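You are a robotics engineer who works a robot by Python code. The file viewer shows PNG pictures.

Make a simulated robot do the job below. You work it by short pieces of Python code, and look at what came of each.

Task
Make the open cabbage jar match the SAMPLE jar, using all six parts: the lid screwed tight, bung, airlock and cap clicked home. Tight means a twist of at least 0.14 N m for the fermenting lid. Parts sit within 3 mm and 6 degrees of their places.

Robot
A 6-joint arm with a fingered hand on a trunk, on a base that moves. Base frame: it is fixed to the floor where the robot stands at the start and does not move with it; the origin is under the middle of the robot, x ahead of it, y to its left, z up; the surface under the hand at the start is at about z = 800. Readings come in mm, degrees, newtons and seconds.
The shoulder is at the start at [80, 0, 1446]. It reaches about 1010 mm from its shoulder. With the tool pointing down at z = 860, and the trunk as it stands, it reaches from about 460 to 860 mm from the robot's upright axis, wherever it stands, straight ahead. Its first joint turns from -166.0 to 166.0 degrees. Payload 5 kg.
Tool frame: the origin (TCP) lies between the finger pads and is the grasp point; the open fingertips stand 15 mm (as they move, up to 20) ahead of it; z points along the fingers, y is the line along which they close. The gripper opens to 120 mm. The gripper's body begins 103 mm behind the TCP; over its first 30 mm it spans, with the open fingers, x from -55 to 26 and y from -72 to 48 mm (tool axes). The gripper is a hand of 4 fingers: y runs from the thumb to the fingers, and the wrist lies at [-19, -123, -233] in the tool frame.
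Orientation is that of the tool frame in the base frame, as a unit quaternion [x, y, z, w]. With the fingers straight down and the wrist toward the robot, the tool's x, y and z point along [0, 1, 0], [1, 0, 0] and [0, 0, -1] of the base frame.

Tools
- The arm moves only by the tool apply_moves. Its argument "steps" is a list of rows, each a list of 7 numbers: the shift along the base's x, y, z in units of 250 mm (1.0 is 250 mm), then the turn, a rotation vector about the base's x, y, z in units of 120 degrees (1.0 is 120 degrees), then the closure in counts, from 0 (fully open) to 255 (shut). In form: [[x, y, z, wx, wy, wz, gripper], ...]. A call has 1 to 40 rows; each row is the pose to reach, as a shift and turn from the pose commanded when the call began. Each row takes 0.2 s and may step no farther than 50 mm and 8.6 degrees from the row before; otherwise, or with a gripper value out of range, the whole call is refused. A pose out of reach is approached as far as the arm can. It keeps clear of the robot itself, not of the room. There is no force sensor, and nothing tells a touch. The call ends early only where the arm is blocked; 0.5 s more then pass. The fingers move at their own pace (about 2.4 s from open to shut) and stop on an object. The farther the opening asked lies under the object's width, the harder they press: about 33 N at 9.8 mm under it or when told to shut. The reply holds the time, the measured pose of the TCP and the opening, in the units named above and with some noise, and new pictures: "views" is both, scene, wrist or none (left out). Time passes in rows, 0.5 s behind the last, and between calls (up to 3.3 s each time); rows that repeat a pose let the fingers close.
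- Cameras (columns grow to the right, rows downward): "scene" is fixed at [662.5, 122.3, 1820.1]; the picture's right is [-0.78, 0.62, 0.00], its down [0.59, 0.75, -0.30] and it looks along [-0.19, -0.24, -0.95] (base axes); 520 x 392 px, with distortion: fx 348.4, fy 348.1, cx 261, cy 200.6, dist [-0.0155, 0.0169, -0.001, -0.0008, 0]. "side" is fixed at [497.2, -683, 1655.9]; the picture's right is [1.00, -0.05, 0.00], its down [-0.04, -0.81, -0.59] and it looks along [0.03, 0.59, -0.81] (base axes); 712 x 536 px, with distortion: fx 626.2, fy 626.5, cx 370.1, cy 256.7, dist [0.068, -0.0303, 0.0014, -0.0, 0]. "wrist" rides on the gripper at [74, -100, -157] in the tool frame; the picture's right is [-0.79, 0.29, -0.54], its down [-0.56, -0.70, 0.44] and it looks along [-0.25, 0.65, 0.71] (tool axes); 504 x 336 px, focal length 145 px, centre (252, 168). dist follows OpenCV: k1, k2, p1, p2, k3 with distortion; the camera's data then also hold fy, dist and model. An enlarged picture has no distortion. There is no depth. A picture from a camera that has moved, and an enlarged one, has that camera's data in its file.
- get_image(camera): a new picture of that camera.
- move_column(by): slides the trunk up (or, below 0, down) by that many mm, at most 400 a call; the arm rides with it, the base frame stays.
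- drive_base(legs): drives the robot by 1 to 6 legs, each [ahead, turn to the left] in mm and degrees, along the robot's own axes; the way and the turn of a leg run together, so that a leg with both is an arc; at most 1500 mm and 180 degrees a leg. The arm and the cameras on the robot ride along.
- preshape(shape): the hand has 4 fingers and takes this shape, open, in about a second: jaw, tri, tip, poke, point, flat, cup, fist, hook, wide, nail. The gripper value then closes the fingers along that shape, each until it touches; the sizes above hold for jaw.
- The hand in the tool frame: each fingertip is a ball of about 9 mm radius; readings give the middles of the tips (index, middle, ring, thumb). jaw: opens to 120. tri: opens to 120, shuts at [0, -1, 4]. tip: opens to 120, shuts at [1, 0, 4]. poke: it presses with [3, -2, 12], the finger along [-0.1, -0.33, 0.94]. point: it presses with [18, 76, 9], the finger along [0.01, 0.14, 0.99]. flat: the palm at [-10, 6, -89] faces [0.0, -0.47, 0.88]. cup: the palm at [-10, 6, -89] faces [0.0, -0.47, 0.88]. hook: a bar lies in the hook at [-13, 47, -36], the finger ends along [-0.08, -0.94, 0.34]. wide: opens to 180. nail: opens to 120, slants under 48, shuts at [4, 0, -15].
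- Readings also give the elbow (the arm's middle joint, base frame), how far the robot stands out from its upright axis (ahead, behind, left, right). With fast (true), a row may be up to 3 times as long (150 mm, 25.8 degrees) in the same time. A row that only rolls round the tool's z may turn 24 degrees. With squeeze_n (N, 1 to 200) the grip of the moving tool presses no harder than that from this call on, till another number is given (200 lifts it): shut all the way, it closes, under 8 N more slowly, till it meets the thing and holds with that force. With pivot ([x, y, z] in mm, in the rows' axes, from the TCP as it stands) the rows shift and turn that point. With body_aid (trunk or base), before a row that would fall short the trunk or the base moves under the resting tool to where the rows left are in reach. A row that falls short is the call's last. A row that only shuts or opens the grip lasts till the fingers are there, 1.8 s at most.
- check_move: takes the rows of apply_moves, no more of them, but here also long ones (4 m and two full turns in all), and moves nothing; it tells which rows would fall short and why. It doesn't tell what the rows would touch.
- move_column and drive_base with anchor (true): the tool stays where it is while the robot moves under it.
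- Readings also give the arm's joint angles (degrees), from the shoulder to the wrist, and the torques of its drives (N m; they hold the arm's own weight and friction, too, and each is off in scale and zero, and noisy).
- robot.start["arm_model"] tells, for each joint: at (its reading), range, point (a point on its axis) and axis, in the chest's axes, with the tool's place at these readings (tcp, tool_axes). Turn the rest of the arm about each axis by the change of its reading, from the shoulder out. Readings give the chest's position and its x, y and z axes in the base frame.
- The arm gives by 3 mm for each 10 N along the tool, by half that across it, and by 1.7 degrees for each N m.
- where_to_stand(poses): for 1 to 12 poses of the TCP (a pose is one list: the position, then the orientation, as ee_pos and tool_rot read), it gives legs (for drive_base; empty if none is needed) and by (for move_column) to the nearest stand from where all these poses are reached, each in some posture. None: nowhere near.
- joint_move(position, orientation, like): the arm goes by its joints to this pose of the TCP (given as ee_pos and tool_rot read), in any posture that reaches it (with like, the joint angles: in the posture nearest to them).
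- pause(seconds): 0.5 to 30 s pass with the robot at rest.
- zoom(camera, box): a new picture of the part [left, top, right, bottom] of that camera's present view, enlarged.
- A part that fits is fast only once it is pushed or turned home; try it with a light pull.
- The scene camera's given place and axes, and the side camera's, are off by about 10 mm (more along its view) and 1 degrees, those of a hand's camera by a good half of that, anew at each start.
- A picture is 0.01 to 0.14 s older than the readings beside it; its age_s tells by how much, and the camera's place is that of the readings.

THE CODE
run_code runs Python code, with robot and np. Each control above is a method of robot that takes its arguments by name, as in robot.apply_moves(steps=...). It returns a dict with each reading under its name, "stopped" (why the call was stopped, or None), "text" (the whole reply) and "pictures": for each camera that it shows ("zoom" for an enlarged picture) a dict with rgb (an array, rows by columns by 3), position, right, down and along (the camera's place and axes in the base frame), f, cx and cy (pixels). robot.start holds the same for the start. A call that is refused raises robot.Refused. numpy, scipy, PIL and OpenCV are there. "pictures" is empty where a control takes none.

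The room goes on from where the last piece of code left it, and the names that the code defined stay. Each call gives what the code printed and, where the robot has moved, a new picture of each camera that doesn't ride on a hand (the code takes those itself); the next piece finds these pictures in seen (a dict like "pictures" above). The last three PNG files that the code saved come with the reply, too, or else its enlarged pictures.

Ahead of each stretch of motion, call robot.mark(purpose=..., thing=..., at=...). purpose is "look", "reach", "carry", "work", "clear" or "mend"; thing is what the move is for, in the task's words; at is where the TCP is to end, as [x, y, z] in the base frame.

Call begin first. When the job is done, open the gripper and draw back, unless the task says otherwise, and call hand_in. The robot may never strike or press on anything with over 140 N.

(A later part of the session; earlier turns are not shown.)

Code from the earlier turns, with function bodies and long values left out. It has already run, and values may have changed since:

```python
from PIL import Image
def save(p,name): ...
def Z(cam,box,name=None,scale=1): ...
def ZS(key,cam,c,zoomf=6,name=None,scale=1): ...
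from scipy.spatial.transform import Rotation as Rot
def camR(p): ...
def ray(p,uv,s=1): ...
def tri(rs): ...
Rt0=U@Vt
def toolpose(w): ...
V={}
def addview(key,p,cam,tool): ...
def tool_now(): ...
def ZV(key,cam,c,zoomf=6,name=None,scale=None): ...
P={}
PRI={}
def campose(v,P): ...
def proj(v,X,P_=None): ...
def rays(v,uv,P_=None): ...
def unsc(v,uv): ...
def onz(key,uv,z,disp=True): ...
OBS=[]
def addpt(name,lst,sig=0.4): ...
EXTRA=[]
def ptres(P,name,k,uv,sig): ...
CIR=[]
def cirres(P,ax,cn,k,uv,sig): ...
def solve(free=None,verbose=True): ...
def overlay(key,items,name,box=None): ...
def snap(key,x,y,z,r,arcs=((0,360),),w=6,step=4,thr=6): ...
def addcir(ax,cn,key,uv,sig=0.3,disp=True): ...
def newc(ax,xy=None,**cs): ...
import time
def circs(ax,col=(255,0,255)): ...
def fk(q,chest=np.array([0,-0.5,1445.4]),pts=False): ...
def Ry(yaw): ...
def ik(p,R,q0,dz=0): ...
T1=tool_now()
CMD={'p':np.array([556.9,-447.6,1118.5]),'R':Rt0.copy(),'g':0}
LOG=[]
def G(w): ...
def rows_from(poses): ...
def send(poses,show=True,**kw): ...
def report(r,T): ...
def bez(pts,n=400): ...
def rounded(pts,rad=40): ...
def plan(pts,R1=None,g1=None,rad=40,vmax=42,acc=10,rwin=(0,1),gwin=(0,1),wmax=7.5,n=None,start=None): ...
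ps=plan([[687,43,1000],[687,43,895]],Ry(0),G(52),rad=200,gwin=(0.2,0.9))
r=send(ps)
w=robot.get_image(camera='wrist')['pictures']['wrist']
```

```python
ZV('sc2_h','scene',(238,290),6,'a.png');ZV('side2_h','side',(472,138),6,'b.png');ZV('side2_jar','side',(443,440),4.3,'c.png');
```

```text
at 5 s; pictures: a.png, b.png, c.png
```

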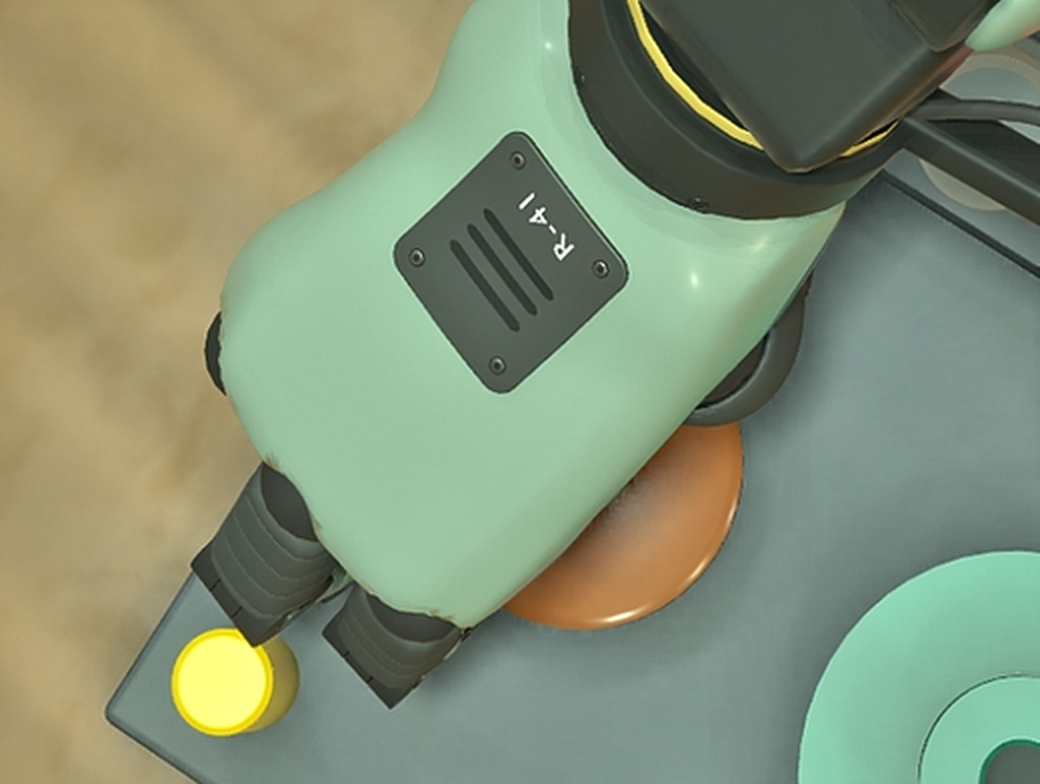

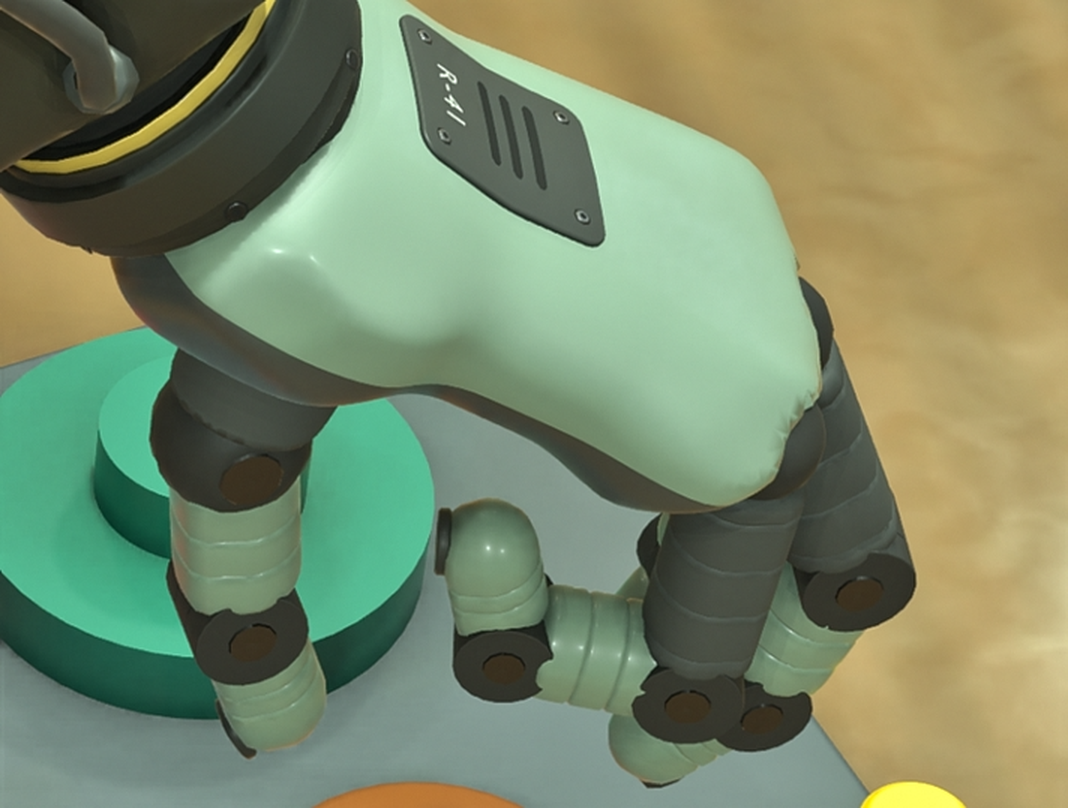

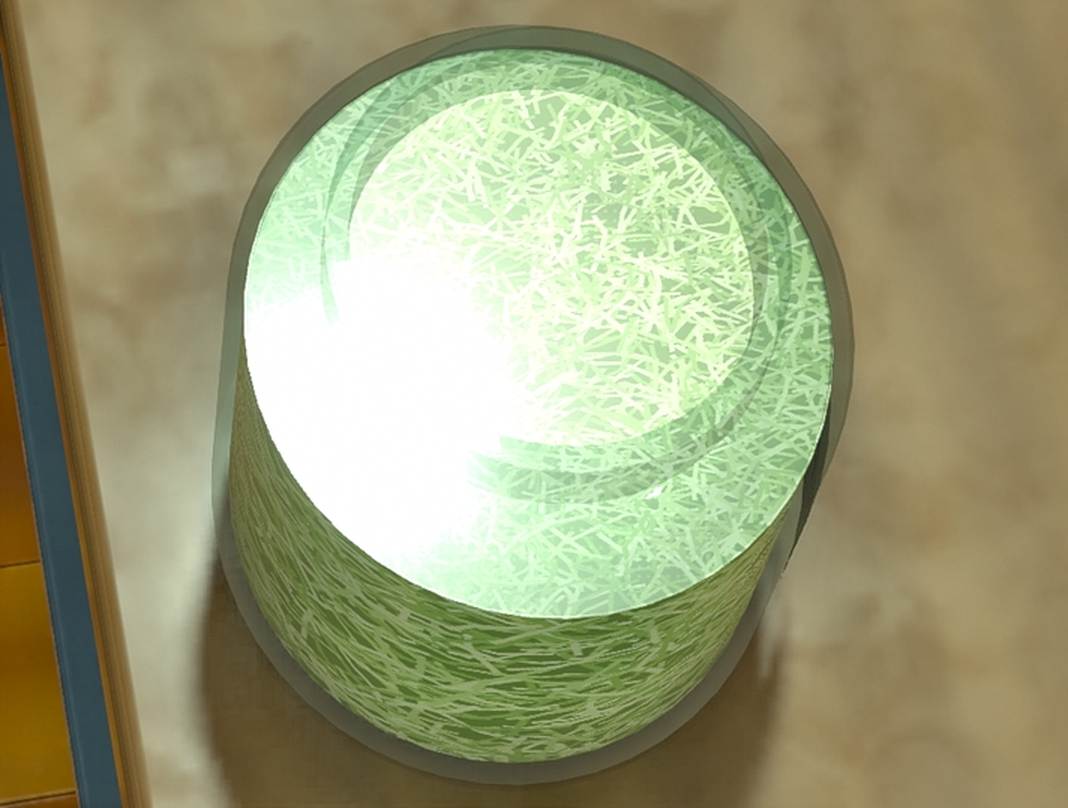

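```python
class Spy(dict):
    def __init__(s,d): super().__init__(d); s.used=set()
    def __getitem__(s,k): s.used.add(k); return super().__getitem__(k)
_cc={}
def campose(v,P):
    c=P['cam_'+v['cam']]; key=c[3:].tobytes()
    if key not in _cc:
        if len(_cc)>5000: _cc.clear()
        _cc[key]=Rot.from_rotvec(np.radians(c[3:])).as_matrix()
    R,o=v['R']@_cc[key], v['o']+v['R']@c[:3]
    if v['cam']=='wrist' and v.get('pose'):
        e=P[v['pose']]; dR=small(e[3:]); t=v['tool'][1]; R=dR@R; o=dR@(o-t)+t+e[:3]
    return R,o
def small(w):
    key=w.tobytes()
    if key not in _cc: _cc[key]=Rot.from_rotvec(np.radians(w)).as_matrix()
    return _cc[key]
def toolof(v,P):
    R,t=v['tool']
    if v.get('pose'):
        e=P[v['pose']]; return small(e[3:])@R,t+e[:3]
    return R,t
def ptres(P,name,k,uv,sig):
    v=V[k]; X=P[name]
    if name.startswith('T_'): R,t=toolof(v,P); X=R@X+t
    R,o=campose(v,P); Y=(X-o)@R
    return (np.array([Y[0]/Y[2]-(uv[0]-v['cx'])/v['f'],Y[1]/Y[2]-(uv[1]-v['cy'])/v['f']])*Y[2])/sig
def setpose(name,keys,st=0.4,sr=0.08):
    if name not in P: P[name]=np.zeros(6); PRI[name]=(np.zeros(6),np.array([st]*3+[sr]*3))
    for k in keys: V[k]['pose']=name
def solve(free=None,verbose=True,iters=12,show=None):
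    blocks=[(lambda Q,o=o:ptres(Q,*o),('pt',)+o[:2]) for o in OBS]+[(lambda Q,o=o:cirres(Q,*o),('cir',)+o[1:3]) for o in CIR]
    blocks+=[(lambda Q,n=n:(Q[n]-PRI[n][0])/PRI[n][1],('pri',n)) for n in PRI]+[(lambda Q,e=e:np.atleast_1d(e(Q)),('ex',i)) for i,e in enumerate(EXTRA)]
    names=[n for n in P if free is None or n in free]
    off=dict(zip(names,np.cumsum([0]+[len(P[n]) for n in names]))); N=sum(len(P[n]) for n in names)
    B=[]
    for f,tag in blocks:
        sp=Spy(P); f(sp); u=[n for n in sp.used if n in off]
        if u: B.append((f,tag,u))
    for it in range(iters):
        H=np.eye(N)*1e-6; g=np.zeros(N); cost=0; rep=[]
        for f,tag,u in B:
            r=f(P); cols=[];J=[]
            for n in u:
                old=P[n]
                for j in range(len(old)):
                    x=old.copy();x[j]+=1e-4;P[n]=x;J.append((f(P)-r)/1e-4);cols.append(off[n]+j)
                P[n]=old
            J=np.array(J).T; w=1/np.sqrt(1+(r/2)**2) if tag[0]!='pri' else np.ones(len(r))
            H[np.ix_(cols,cols)]+=J.T@(J*w[:,None]); g[cols]+=J.T@(w*r); cost+=r@r/2; rep.append((float(np.sqrt(r@r)),tag))
        dx=-np.linalg.solve(H,g)
        for n in names: P[n]=P[n]+dx[off[n]:off[n]+len(P[n])]
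        if np.abs(dx).max()<0.01: break
    sd=np.sqrt(np.diag(np.linalg.inv(H)))
    print('cost',round(cost,1),'its',it+1,'worst',[(round(a,1),b) for a,b in sorted(rep,reverse=True)[:6]])
    if verbose:
        for n in names:
            if show is None or any(n.startswith(s) for s in show): print(n,P[n],'+-',sd[off[n]:off[n]+len(P[n])])
for n in P: P[n]=np.array(P[n],float)
setpose('pose0',[k for k in V if '2' not in k])
setpose('pose2',['wr2_lid','wr2_rack','wr2_w','sc2_h','side2_h'])
addpt('T_sA',[('sc2_h',(601,268.5)),('side2_h',(425,36))],0.3)
addpt('T_sB',[('sc2_h',(497,365)),('side2_h',(561.5,117.5))],0.3)
addpt('T_sC',[('sc2_h',(416.5,257)),('side2_h',(583,216.5))],0.3)
addpt('T_sD',[('sc2_h',(517.5,160)),('side2_h',(444,135))],0.3)
addpt('r2',[('wr2_rack',(429,385))],0.4)
addpt('r1',[('wr2_rack',(367,665))],0.4)
addpt('r3',[('wr2_rack',(920,355))],0.5)
addpt('r4',[('wr2_rack',(921,551))],0.5)
addpt('knob',[('wr2_w',(400,383))],0.5)
hs=np.array([(228,394),(265,393),(289,411),(295,444),(280,484),(248,522),(206,547),(164,552),(137,533),(132,495),(151,453),(186,416)],float)
# projective centre of the ring of holes: where the diameters cross
def cross_centre(h):
    A=[];b=[]
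    for i in range(6):
        d=h[i+6]-h[i];n=np.array([d[1],-d[0]])/np.linalg.norm(d);A.append(n);b.append(n@h[i])
    return np.linalg.lstsq(np.array(A),np.array(b),rcond=None)[0]
addpt('cap',[('wr2_rack',cross_centre(hs))],0.2)
addcir('L','L.top','wr2_lid',[(163,380),(628,345),(420,191),(375,545),(230,262),(560,230),(230,502),(550,488)],0.3)
addcir('L','L.boss','wr2_lid',[(316,335),(536,325),(432,248),(415,415),(350,397),(500,387)],0.3)
addcir('L','L.ch','wr2_lid',[(388,328),(478,326),(434,293),(431,361)],0.3)
addcir('B','B.top','wr2_rack',[(914,460),(870,393),(855,550),(809,480)],0.4)
addcir('B','B.ch','wr2_rack',[(843,470),(886,464),(866,436),(861,500)],0.3)
addcir('A','A.top','wr2_rack',[(729,520),(660,423),(521,600),(560,480),(700,630),(710,452)],0.4)
addcir('A','A.topi','wr2_rack',[(714,520),(655,441),(535,600),(575,487),(690,620)],0.4)
addcir('W','W.edge','wr2_w',[(188,410),(340,243),(507,425),(350,594),(240,537),(450,288)],0.5)
# the jar's mouth: near side is the rim's top, far side the neck's lower end
CIR[:]=[c for c in CIR if c[1] not in('J.rimi',)]
newc('J',neck=[925,39])
addcir('J','J.rimi','side2_jar',[(570,444),(505,436),(660,429),(715,390),(750,320),(352,262)],0.6)
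addcir('J','J.neck','side2_jar',[(530,89),(450,107),(385,160),(620,102),(700,158),(740,222)],0.6)
addcir('J','J.rimi','sc_jar',[(440,397),(350,372),(560,355),(620,240)],1.0)
addcir('J','J.rimi','wr_jar',[(580,420),(470,378),(412,270)],1.0)
addcir('J','J.cab','side2_jar',[(244,300),(833,350),(565,618),(520,49),(330,120),(740,130),(340,512),(760,540)],0.4)
EXTRA.append(lambda Q:(Q['J.neck'][1]-Q['J.rimi'][1])/0.2)
for nm,f in zip(['T_idx2','T_mid2','T_rg2','T_th2'],r['fingertips']): P[nm]=np.array(f,float);PRI[nm]=(np.array(f,float),np.ones(3)*0.3)
t=time.time();solve();print(time.time()-t)
R2,t2=toolof(V['wr2_w'],P)
balls=[('ball',R2@np.array(f)+t2,9) for f in r['fingertips']]
overlay('wr2_w',balls+circs('W'),'a.png');overlay('side2_h',balls,'b.png');overlay('side2_jar',circs('J'),'c.png')
```

```text
cost 124.6 its 6 worst [(5.2, ('cir', 'J.cab', 'side2_jar')), (4.2, ('cir', 'J.cbot', 'sc_jar')), (3.9, ('pt', 'r2', 'wr2_rack')), (3.9, ('cir', 'S.top', 'side_samp')), (3.9, ('cir', 'L.top', 'side_lid')), (3.4, ('cir', 'J.cab', 'wr_jar'))]
cam_scene [-5.6   2.09 22.39 -0.17 -0.84  0.19] +- [1.72 1.89 1.45 0.1  0.1  0.07]
cam_side [-1.38 -0.07 -7.95 -0.13 -0.26 -0.21] +- [1.19 1.27 1.33 0.05 0.06 0.09]
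cam_wrist [ 0.38 -0.74  4.85 -0.38  0.36 -0.12] +- [0.78 0.87 1.17 0.12 0.1  0.09]
cap [559.69 110.17 830.11] +- [0.89 0.88 1.29]
bung [593.44 -12.72 846.32] +- [0.86 0.87 1.25]
r1 [543.31  69.81 833.36] +- [0.89 0.89 1.15]
r2 [580.39  83.66 833.35] +- [0.89 0.89 1.16]
r3 [620.39 -29.27 833.36] +- [0.85 0.83 1.15]
r4 [583.15 -42.54 833.37] +- [0.85 0.83 1.15]
knob [689.39  47.35 842.87] +- [0.86 0.84 1.21]
float [777.71  36.69 857.75] +- [0.88 0.86 1.23]
lid [655.72 160.93 847.24] +- [0.95 0.97 1.36]
air [571.82  48.54 879.33] +- [1.11 1.23 1.98]
T_sA [  -4.24  -26.98 -155.63] +- [0.79 0.79 1.1 ]
T_sB [  -4.26   -2.06 -137.51] +- [0.77 0.78 1.1 ]
T_sC [ -28.53   -2.17 -137.56] +- [0.77 0.78 1.09]
T_sD [ -28.4   -27.   -155.57] +- [0.78 0.79 1.1 ]
scap [ 839.95 -480.35 1035.03] +- [0.92 0.87 1.2 ]
tabc [430.22 371.27 799.33] +- [1.58 2.17 3.02]
trc1 [493.27 172.59 810.42] +- [1.18 1.31 1.63]
trc3 [807.44  22.81 810.34] +- [1.1  1.12 1.59]
slab [ 787.87 -450.29  838.56] +- [1.2  1.11 1.9 ]
slab2 [ 787.9  -449.52  874.54] +- [1.19 1.03 1.78]
T_idx0 [ 7.69 68.19  4.29] +- [0.29 0.29 0.3 ]
T_th0 [ -0.27 -69.72   2.34] +- [0.29 0.29 0.3 ]
T_mid0 [-13.92  68.81   4.98] +- [0.3 0.3 0.3]
T_rg0 [-36.19  68.61  -0.12] +- [0.29 0.29 0.3 ]
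L [655.65 160.87] +- [0.91 0.88]
L.top [830.44  48.34] +- [1.2 0.1]
L.bot [812.2   48.32] +- [1.2  0.14]
L.boss [847.15  21.99] +- [1.19 0.09]
L.ch [847.18   9.18] +- [1.19 0.09]
L.hole [845.7    8.11] +- [1.19 0.2 ]
J [ 599.44 -403.36] +- [0.86 0.81]
J.cab [904.19  56.45] +- [1.16 0.12]
J.cbot [806.59  56.21] +- [1.51 0.23]
J.bot [799.9  59. ] +- [2.04 0.48]
J.rimi [941.88  37.86] +- [1.72 0.37]
J.rimo [941.96  44.3 ] +- [1.86 0.85]
S [ 839.93 -480.37] +- [0.91 0.86]
S.top [947.88  48.36] +- [1.21 0.13]
S.bot [929.12  48.31] +- [1.3  0.21]
S.boss [965.87  22.09] +- [1.22 0.15]
S.bossb [947.95  21.82] +- [1.22 0.17]
S.cab [902.02  56.38] +- [1.34 0.2 ]
S.bung [965.83  14.17] +- [1.23 0.18]
S.capb [1016.46   21.2 ] +- [1.28 0.26]
S.air [977.24  17.31] +- [1.3  0.21]
S.fl [982.03  11.02] +- [1.32 0.25]
B [593.49 -12.72] +- [0.84 0.81]
B.top [845.9   14.11] +- [1.14 0.1 ]
B.bot [834.41  14.09] +- [1.22 0.22]
B.ch [845.94   5.87] +- [1.14 0.12]
A [571.73  48.54] +- [0.86 0.84]
A.top [879.6   17.24] +- [1.19 0.13]
A.topi [879.6   14.66] +- [1.19 0.17]
A.bot [834.56  17.32] +- [1.3  0.19]
A.tube [868.68   4.6 ] +- [1.59 0.36]
A.hole [833.46   5.29] +- [1.16 0.29]
C [559.66 110.2 ] +- [0.9  0.89]
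C.top [829.3   21.19] +- [1.41 0.2 ]
C.bot [812.17  21.23] +- [1.25 0.26]
F [777.65  36.73] +- [0.88 0.85]
F.top [856.78  11.03] +- [1.29 0.17]
F.bot [812.25  10.93] +- [1.23 0.22]
W [689.38  47.3 ] +- [0.86 0.83]
W.edge [823.15  35.91] +- [1.19 0.14]
W.bot [815.18  35.86] +- [1.27 0.24]
W.k [840.94  10.98] +- [1.91 0.17]
W.kb [825.34  10.93] +- [1.27 0.24]
pose0 [ 0.05  0.07  0.09  0.01 -0.04  0.03] +- [0.4  0.39 0.37 0.07 0.07 0.06]
pose2 [-0.05 -0.07 -0.08 -0.02  0.04 -0.04] +- [0.4  0.39 0.37 0.07 0.07 0.06]
J.neck [927.36  37.86] +- [1.78 0.41]
T_idx2 [12.3 34.8  4.8] +- [0.3 0.3 0.3]
T_mid2 [-11.8  34.8   4.5] +- [0.3 0.3 0.3]
T_rg2 [-33.6  -7.5 -65.7] +- [0.3 0.3 0.3]
T_th2 [ -0.6 -36.6   4.6] +- [0.3 0.3 0.3]
0.9492063522338867
at 5 s; pictures: a.png, b.png, c.png
```

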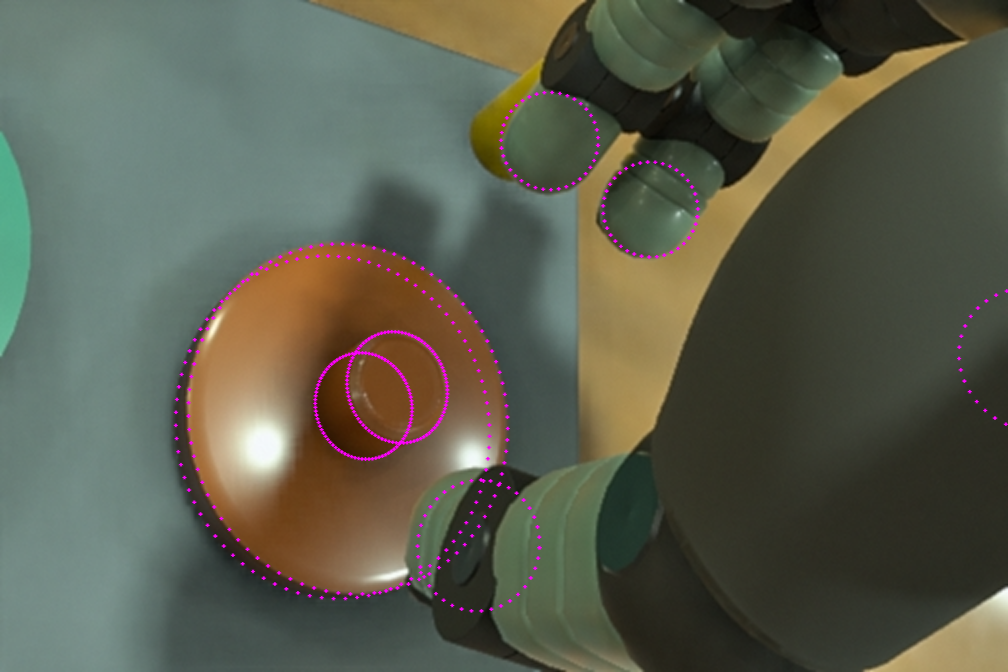

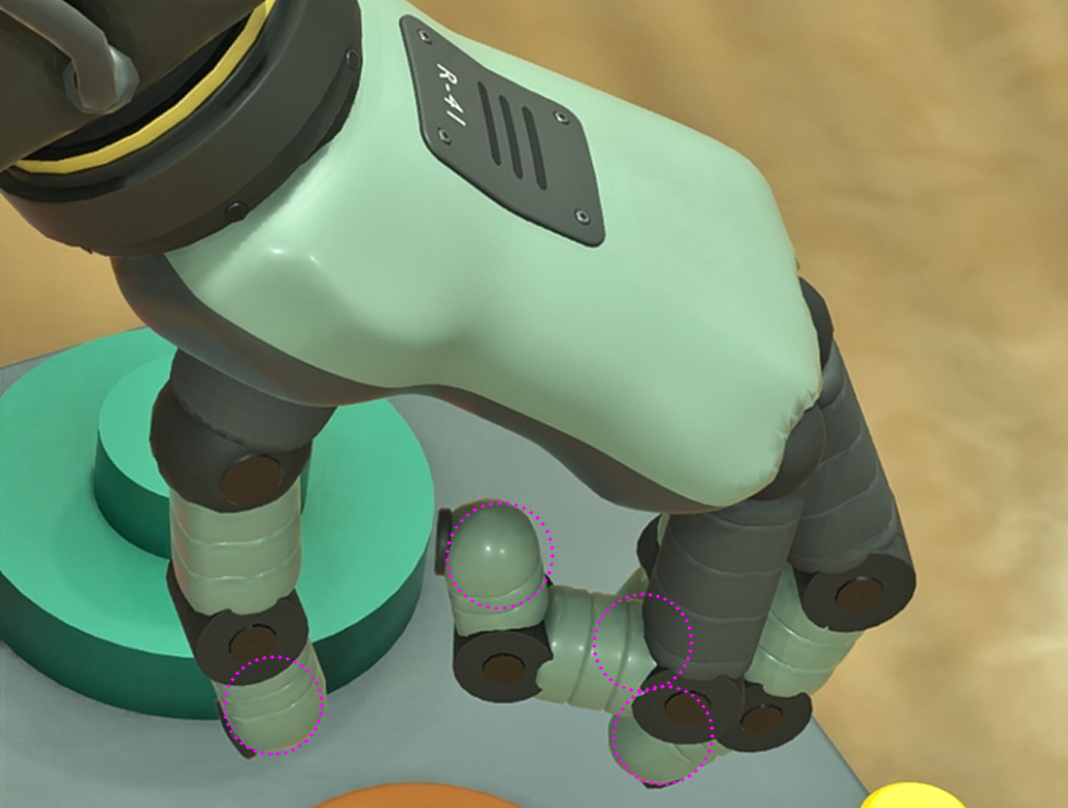

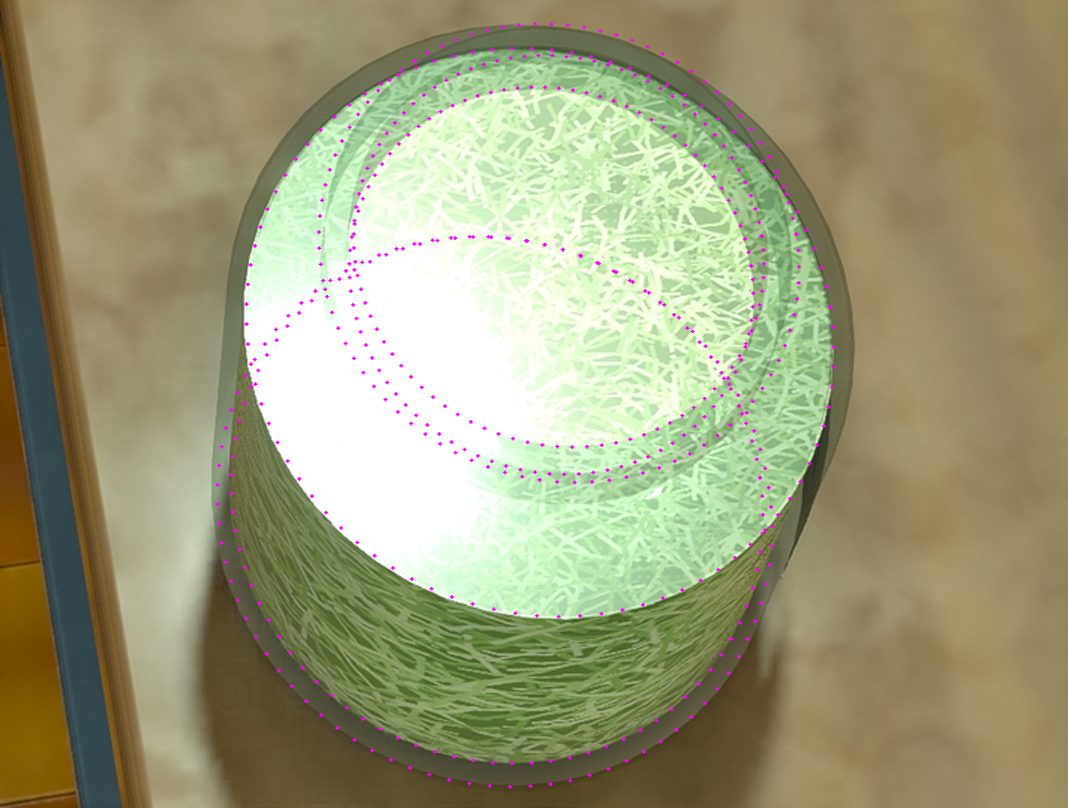

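```python
def on_tool_x(key,uv,x):
    v=V[key]; o,d=rays(v,unsc(v,uv)); R,t=toolof(v,P); o=R.T@(o-t); d=R.T@d[0]; return o+d*(x-o[0])/d[0]
print('mid DIP',on_tool_x('side2_h',(762,718),-21.5),'PIP',on_tool_x('side2_h',(860,594),-22))
print('thumb IP',on_tool_x('side2_h',(252,643),-11),'MP',on_tool_x('side2_h',(250,480),-13))
print('ring DIP',on_tool_x('side2_h',(504,667),-43),'PIP',on_tool_x('side2_h',(687,706),-43))
print('open: mid DIP',on_tool_x('side_h1',(880,410),-20.5),'PIP',on_tool_x('side_h1',(905,340),-21), 'thumb',on_tool_x('side_h1',(178,363),-11))
```

```text
mid DIP [-21.5   49.51  -9.43] PIP [-22.    61.84 -41.12]
thumb IP [-11.   -44.11 -22.88] MP [-13.   -48.52 -65.61]
ring DIP [-43.    -5.76 -47.75] PIP [-43.    28.19 -36.19]
open: mid DIP [-20.5   76.67 -13.44] PIP [-21.    75.03 -47.67] thumb [-11.   -62.19 -29.67]
at 5 s; pictures: none, as the robot has not moved
```

```python
print('idx DIP @50',on_tool_x('wr2_w',(567,42),21.8))
print('idx DIP open',on_tool_x('sc_h1',(443,613),20.5),'PIP',on_tool_x('sc_h1',(432,535),20))
print('mid DIP open',on_tool_x('sc_h1',(354,586),-1.5),'PIP',on_tool_x('sc_h1',(307,506),-2))
print('thumb IP @50',on_tool_x('wr2_w',(470,548),9.5))
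ZV('wr2_f','wrist',(275,165),6,'a.png');
```

```text
idx DIP @50 [ 21.8   43.35 -10.37]
idx DIP open [ 20.5   61.44 -13.49] PIP [ 20.    52.61 -40.92]
mid DIP open [ -1.5   76.38 -15.08] PIP [ -2.    74.73 -49.29]
thumb IP @50 [  9.5  -45.05 -15.23]
at 5 s; pictures: a.png
```

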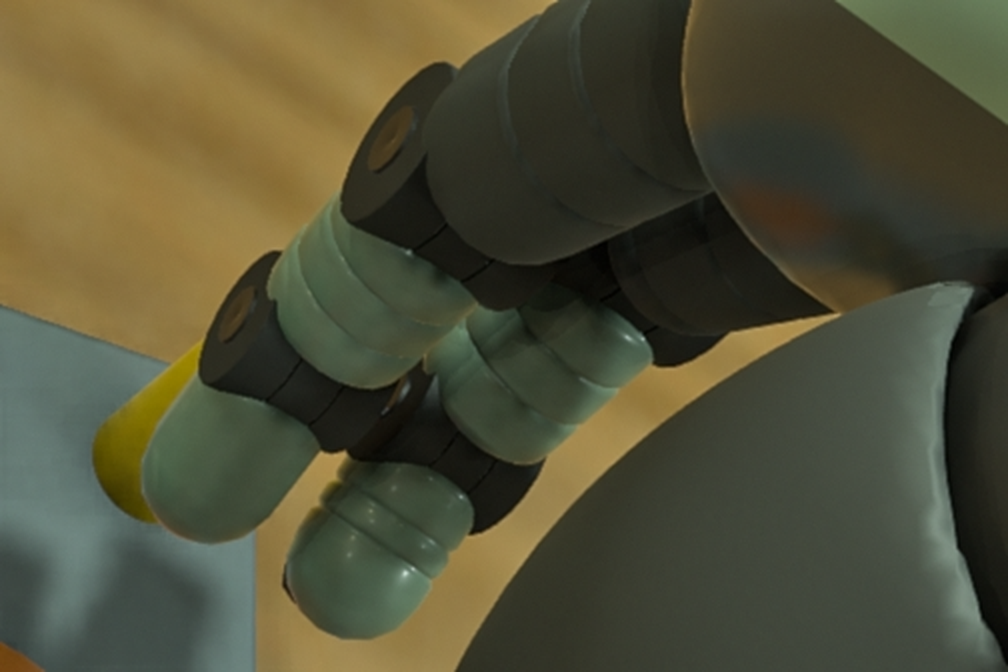

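```python
def off(): return LOG[-1][2][1]-LOG[-1][0]['p']
tgt=np.array([688.3,47.3,843.1])-off()
ps=plan([[tgt[0],tgt[1],870],tgt],Ry(0),G(42),rad=20,acc=6)
ps+=[(tgt,Ry(0),G(42)),(tgt,Ry(0),255),(tgt,Ry(0),255)]
robot.mark(purpose='reach',thing='weight',at=list(tgt))
r=send(ps,squeeze_n=15)
ZV('wr3_w','wrist',(252,195),4,'a.png');ZV('side3_h','side',(468,180),6,'b.png');
setpose('pose3',['wr3_w','side3_h'])
overlay('wr3_w',circs('W'),'a.png');overlay('side3_h',circs('W'),'b.png')
```

```text
t 8.9 stopped None cmd [687.07  47.38 843.51] meas [685.2   49.27 856.1 ] d [-1.87  1.9  12.59] drot [0.23 1.22 0.14] ee [686.1, 46.6, 855.2]
  w 0.1 tips [[11.2, 3.2, 4.1], [-12.9, 2.9, 3.9], [-33.6, -7.5, -65.7], [0.3, -16.5, 4.4]] q [-3.2, 16.1, 0.0, 84.5, -1.8, -65.1, 3.4] tq [0.69, 14.88, 1.85, 9.33, 0.08, 0.58, -0.03] chest [-4.8, -0.1, 1445.9]
at 9 s; pictures: scene, side, a.png, b.png
```

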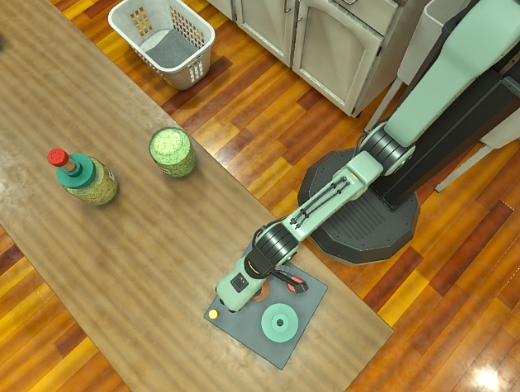

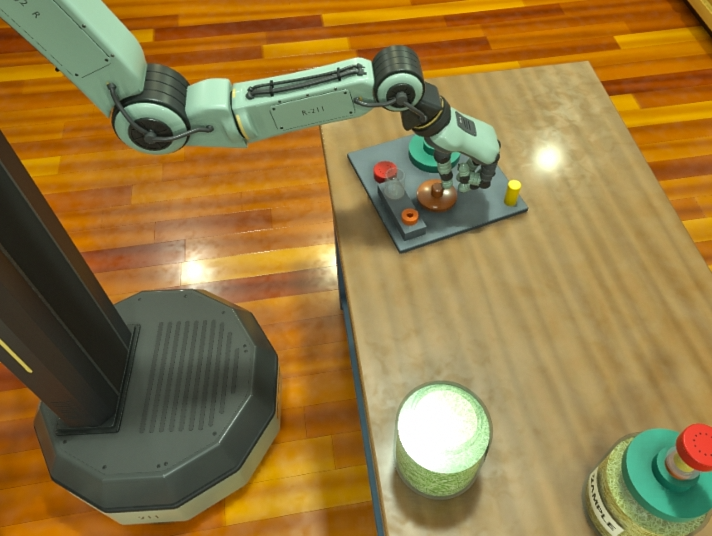

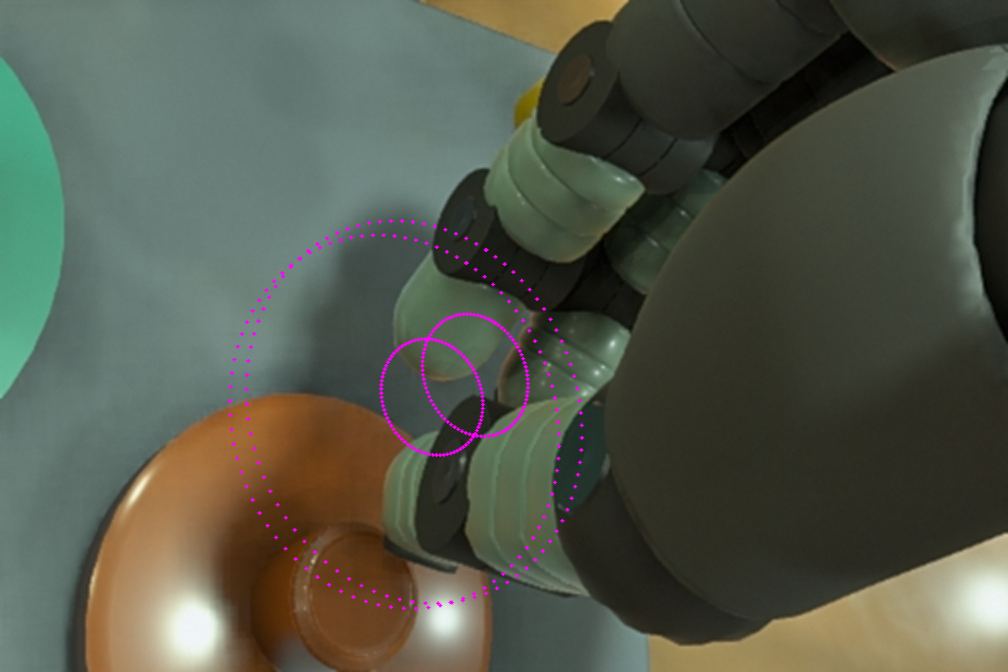

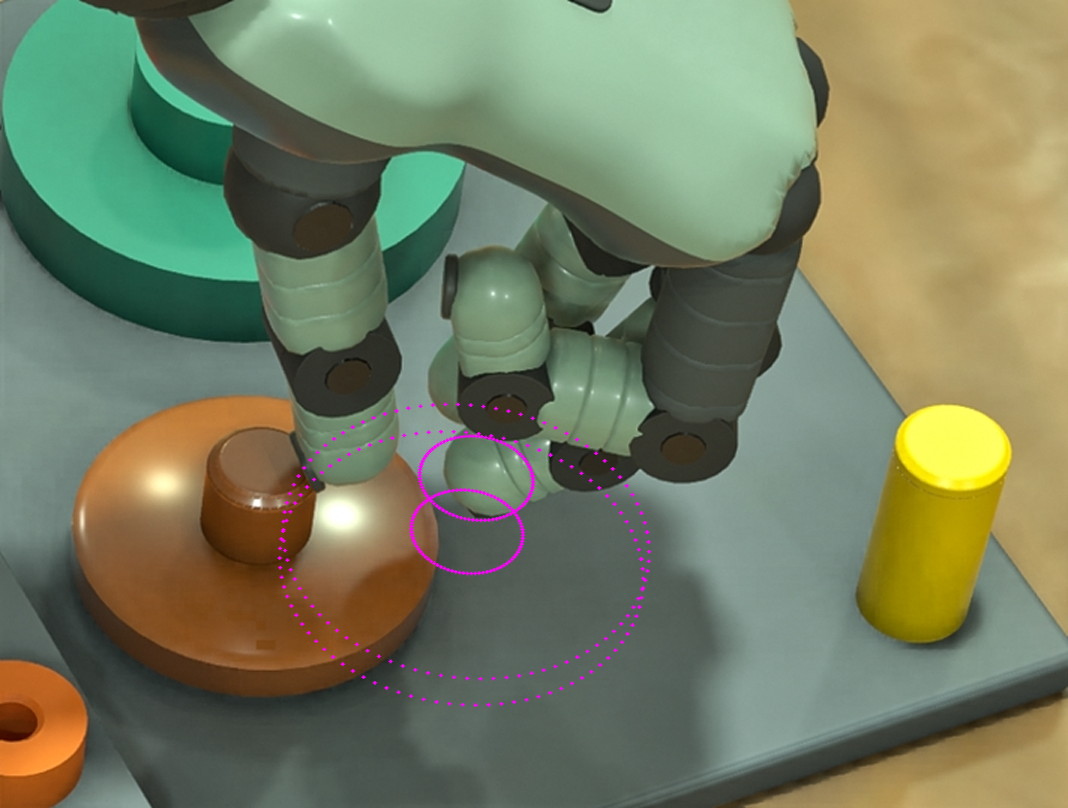

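```python
print(r['text'])
print(tool_now())
print(np.array(rows_from(ps))[:,:3]*250,[p[2] for p in ps])
print(robot.check_move(steps=[[0,0,0,0,0,0,255]])['text'])
ZV('side4_h','side',(440,185),3.5,'a.png');ZV('sc4_h','scene',(255,290),4,'b.png');ZV('wr4','wrist',(220,230),1.6,'c.png');
```

```text
t: 8.9
ee_pos: [686.1, 46.6, 855.2]
tool_rot: [0.707, 0.707, -0.006, -0.01]
grip_width: 0.1
shape: tri
fingertips: [[11.2, 3.2, 4.1], [-12.9, 2.9, 3.9], [-33.6, -7.5, -65.7], [0.3, -16.5, 4.4]]
joint angles: [-3.2, 16.1, 0.0, 84.5, -1.8, -65.1, 3.4]
joint torques: [0.69, 14.88, 1.85, 9.33, 0.08, 0.58, -0.03]
elbow: [229.0, 6.6, 1064.9]
joints allow a turn about the tool's z of: [110.0, -100.0]
trunk travel left (down, up): [-725.0, 115.0]
robot x, y, heading: [-1.8, 2.8, -0.0]
stands out: [741.0, 296.0, 338.0, 338.0]
chest position: [-4.8, -0.1, 1445.9]
chest axes: [[1.0, 0.0, 0.0037], [0.0, 1.0, 0.0002], [-0.0037, -0.0002, 1.0]]
(array([[-0.  ,  1.  , -0.02],
       [ 1.  ,  0.  ,  0.  ],
       [ 0.  , -0.02, -1.  ]]), array([685.2 ,  49.27, 856.1 ]))
[[-0.06 -3.88 48.66]
 [-0.04 -2.47 40.15]
 [-0.01 -0.81 25.86]
 [-0.   -0.05 11.5 ]
 [ 0.    0.    2.88]
 [ 0.    0.    0.  ]
 [ 0.    0.    0.  ]
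 [ 0.    0.    0.  ]
 [ 0.    0.    0.  ]] [np.float64(148.04166666666666), np.float64(151.58333333333334), np.float64(155.125), np.float64(158.66666666666666), np.float64(162.20833333333334), np.float64(165.75), 165.75, 255, 255]
every row is in reach
fingertips at the last pose, as now bent (base frame): [[690.0, 58.0, 840.0], [690.0, 35.0, 840.0], [679.0, 14.0, 910.0], [671.0, 47.0, 839.0]]
at 9 s; pictures: scene, side, a.png, b.png, c.png
```

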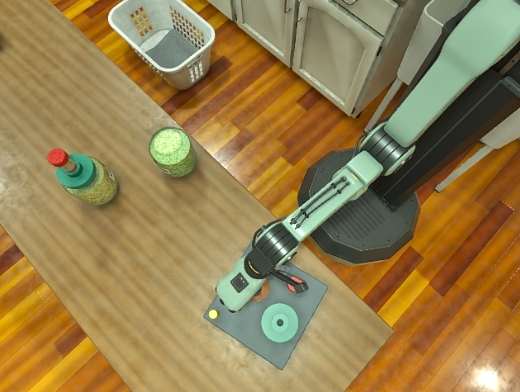

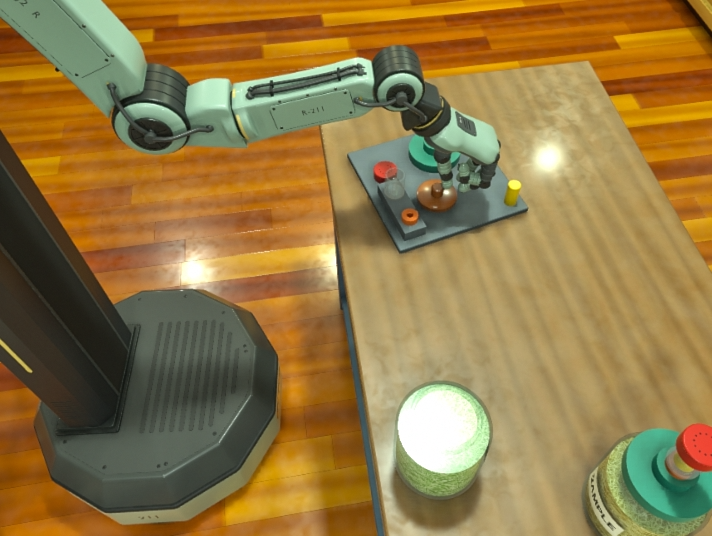

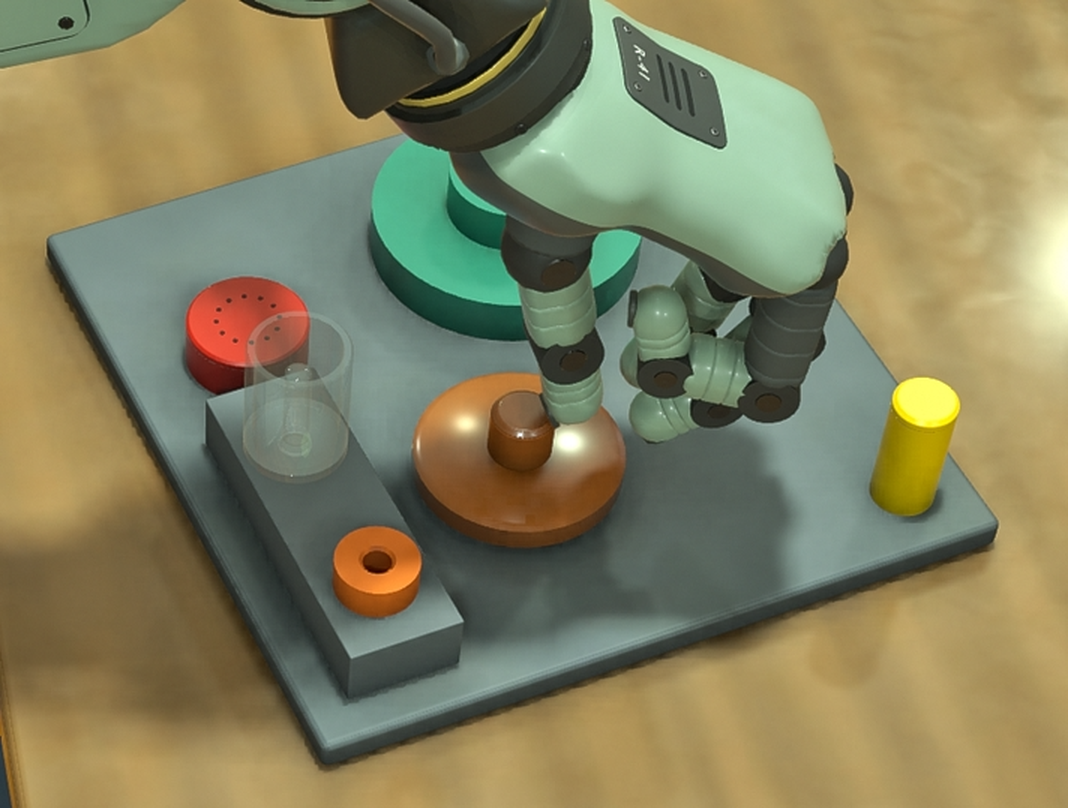

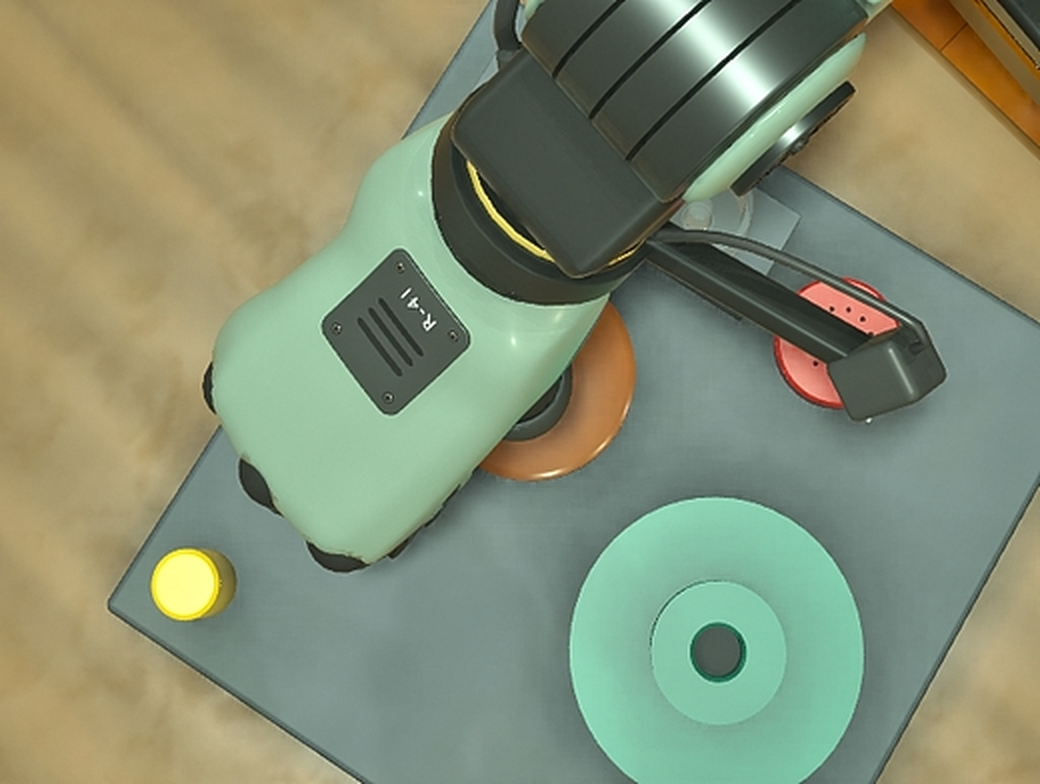

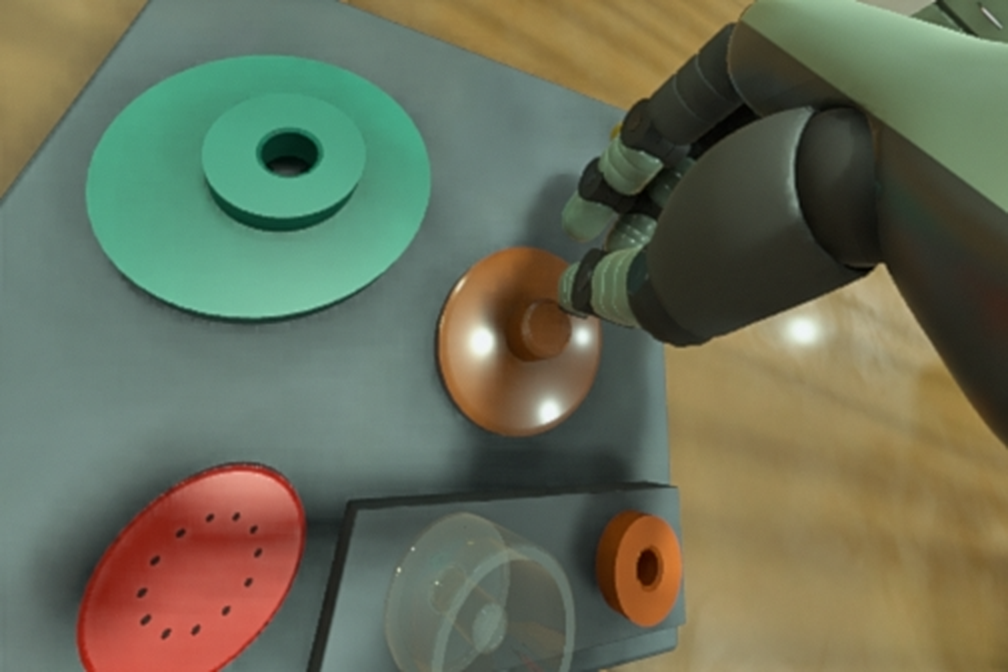

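```python
setpose('pose3',['side4_h','sc4_h','wr4'],st=3,sr=0.6); PRI['pose3']=(np.zeros(6),np.array([3,3,3,.6,.6,.6]))
addpt('T_sA',[('sc4_h',(454,336)),('side4_h',(627,31))],0.5)
addpt('T_sB',[('sc4_h',(389,398)),('side4_h',(704,75))],0.5)
addpt('T_sC',[('sc4_h',(337,328)),('side4_h',(715,132))],0.5)
addpt('T_sD',[('sc4_h',(401,267)),('side4_h',(638,87))],0.5)
addpt('r2',[('wr4',(346,508))],0.6);addpt('r3',[('wr4',(678,486))],0.6);addpt('r4',[('wr4',(685,625))],0.6)
addcir('L','L.top','wr4',[(87,190),(431,178),(265,55),(250,317)],0.5)
addcir('L','L.ch','wr4',[(256,153),(323,152),(290,127),(288,177)],0.5)
newc('W2',[650,50],edge=[823,36],bot=[815,36],k=[841,11],kb=[825,11])
addcir('W2','W2.edge','side3_h',[(75,525),(438,530),(260,669),(130,625),(390,628),(240,396)],0.4)
addcir('W2','W2.edge','wr4',[(440,345),(525,247),(520,436),(603,345)],0.5)
addcir('W2','W2.edge','sc4_h',[(636,375),(540,481),(610,445)],0.5)
addcir('W2','W2.bot','side3_h',[(260,695),(130,651),(390,652)],0.4)
addcir('W2','W2.k','wr3_w',[(293,595),(416,595),(350,523)],0.4)
addcir('W2','W2.k','side3_h',[(207,470),(260,428)],0.4)
addcir('W2','W2.kb','side3_h',[(257,563),(202,520),(220,551)],0.4)
EXTRA.append(lambda Q: np.array([Q['W2.'+n][1]-Q['W.'+n][1] for n in('edge','bot','k','kb')])/0.1)
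solve(show=['W','pose','cam'])
R3,t3=toolof(V['wr3_w'],P); print(t3,[R3@np.array(f)+t3 for f in r['fingertips']])
balls=[('ball',R3@np.array(f)+t3,9) for f in r['fingertips']]
overlay('wr3_w',balls+circs('W2'),'a.png');overlay('side3_h',balls+circs('W2'),'b.png')
ZV('side4_z','side',(448,188),12,'c.png');
```

```text
cost 139.9 its 7 worst [(5.2, ('cir', 'J.cab', 'side2_jar')), (4.2, ('cir', 'J.cbot', 'sc_jar')), (3.9, ('pt', 'r2', 'wr4')), (3.9, ('cir', 'L.top', 'side_lid')), (3.9, ('cir', 'S.top', 'side_samp')), (3.5, ('pt', 'r2', 'sc_rack'))]
cam_scene [-5.59  2.5  22.51 -0.14 -0.84  0.2 ] +- [1.71 1.88 1.45 0.1  0.1  0.07]
cam_side [-1.4   0.   -7.84 -0.12 -0.25 -0.21] +- [1.19 1.26 1.33 0.05 0.06 0.09]
cam_wrist [ 0.47 -0.72  4.89 -0.37  0.35 -0.11] +- [0.77 0.86 1.17 0.12 0.1  0.09]
W [689.36  47.27] +- [0.86 0.83]
W.edge [823.19  35.91] +- [1.19 0.12]
W.bot [815.23  35.85] +- [1.26 0.23]
W.k [840.97  10.85] +- [1.94 0.14]
W.kb [825.22  10.8 ] +- [1.26 0.2 ]
pose0 [ 0.04  0.07  0.06  0.   -0.04  0.03] +- [0.4  0.39 0.37 0.07 0.07 0.06]
pose2 [-0.07 -0.05 -0.09 -0.02  0.04 -0.04] +- [0.39 0.39 0.37 0.07 0.07 0.06]
pose3 [ 1.31 -0.47  2.12  0.1  -0.17  0.05] +- [0.44 0.44 0.5  0.11 0.12 0.14]
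W2 [648.38  51.85] +- [0.86 0.85]
W2.edge [823.12  35.92] +- [1.2  0.12]
W2.bot [815.38  35.85] +- [1.29 0.25]
W2.k [840.49  10.82] +- [1.24 0.15]
W2.kb [825.27  10.79] +- [1.28 0.22]
[686.51  48.8  858.22] [array([689.59,  60.04, 854.13]), array([689.38,  35.93, 854.2 ]), array([680.32,  14.8 , 923.86]), array([669.93,  49.07, 854.13])]
at 9 s; pictures: a.png, b.png, c.png
```

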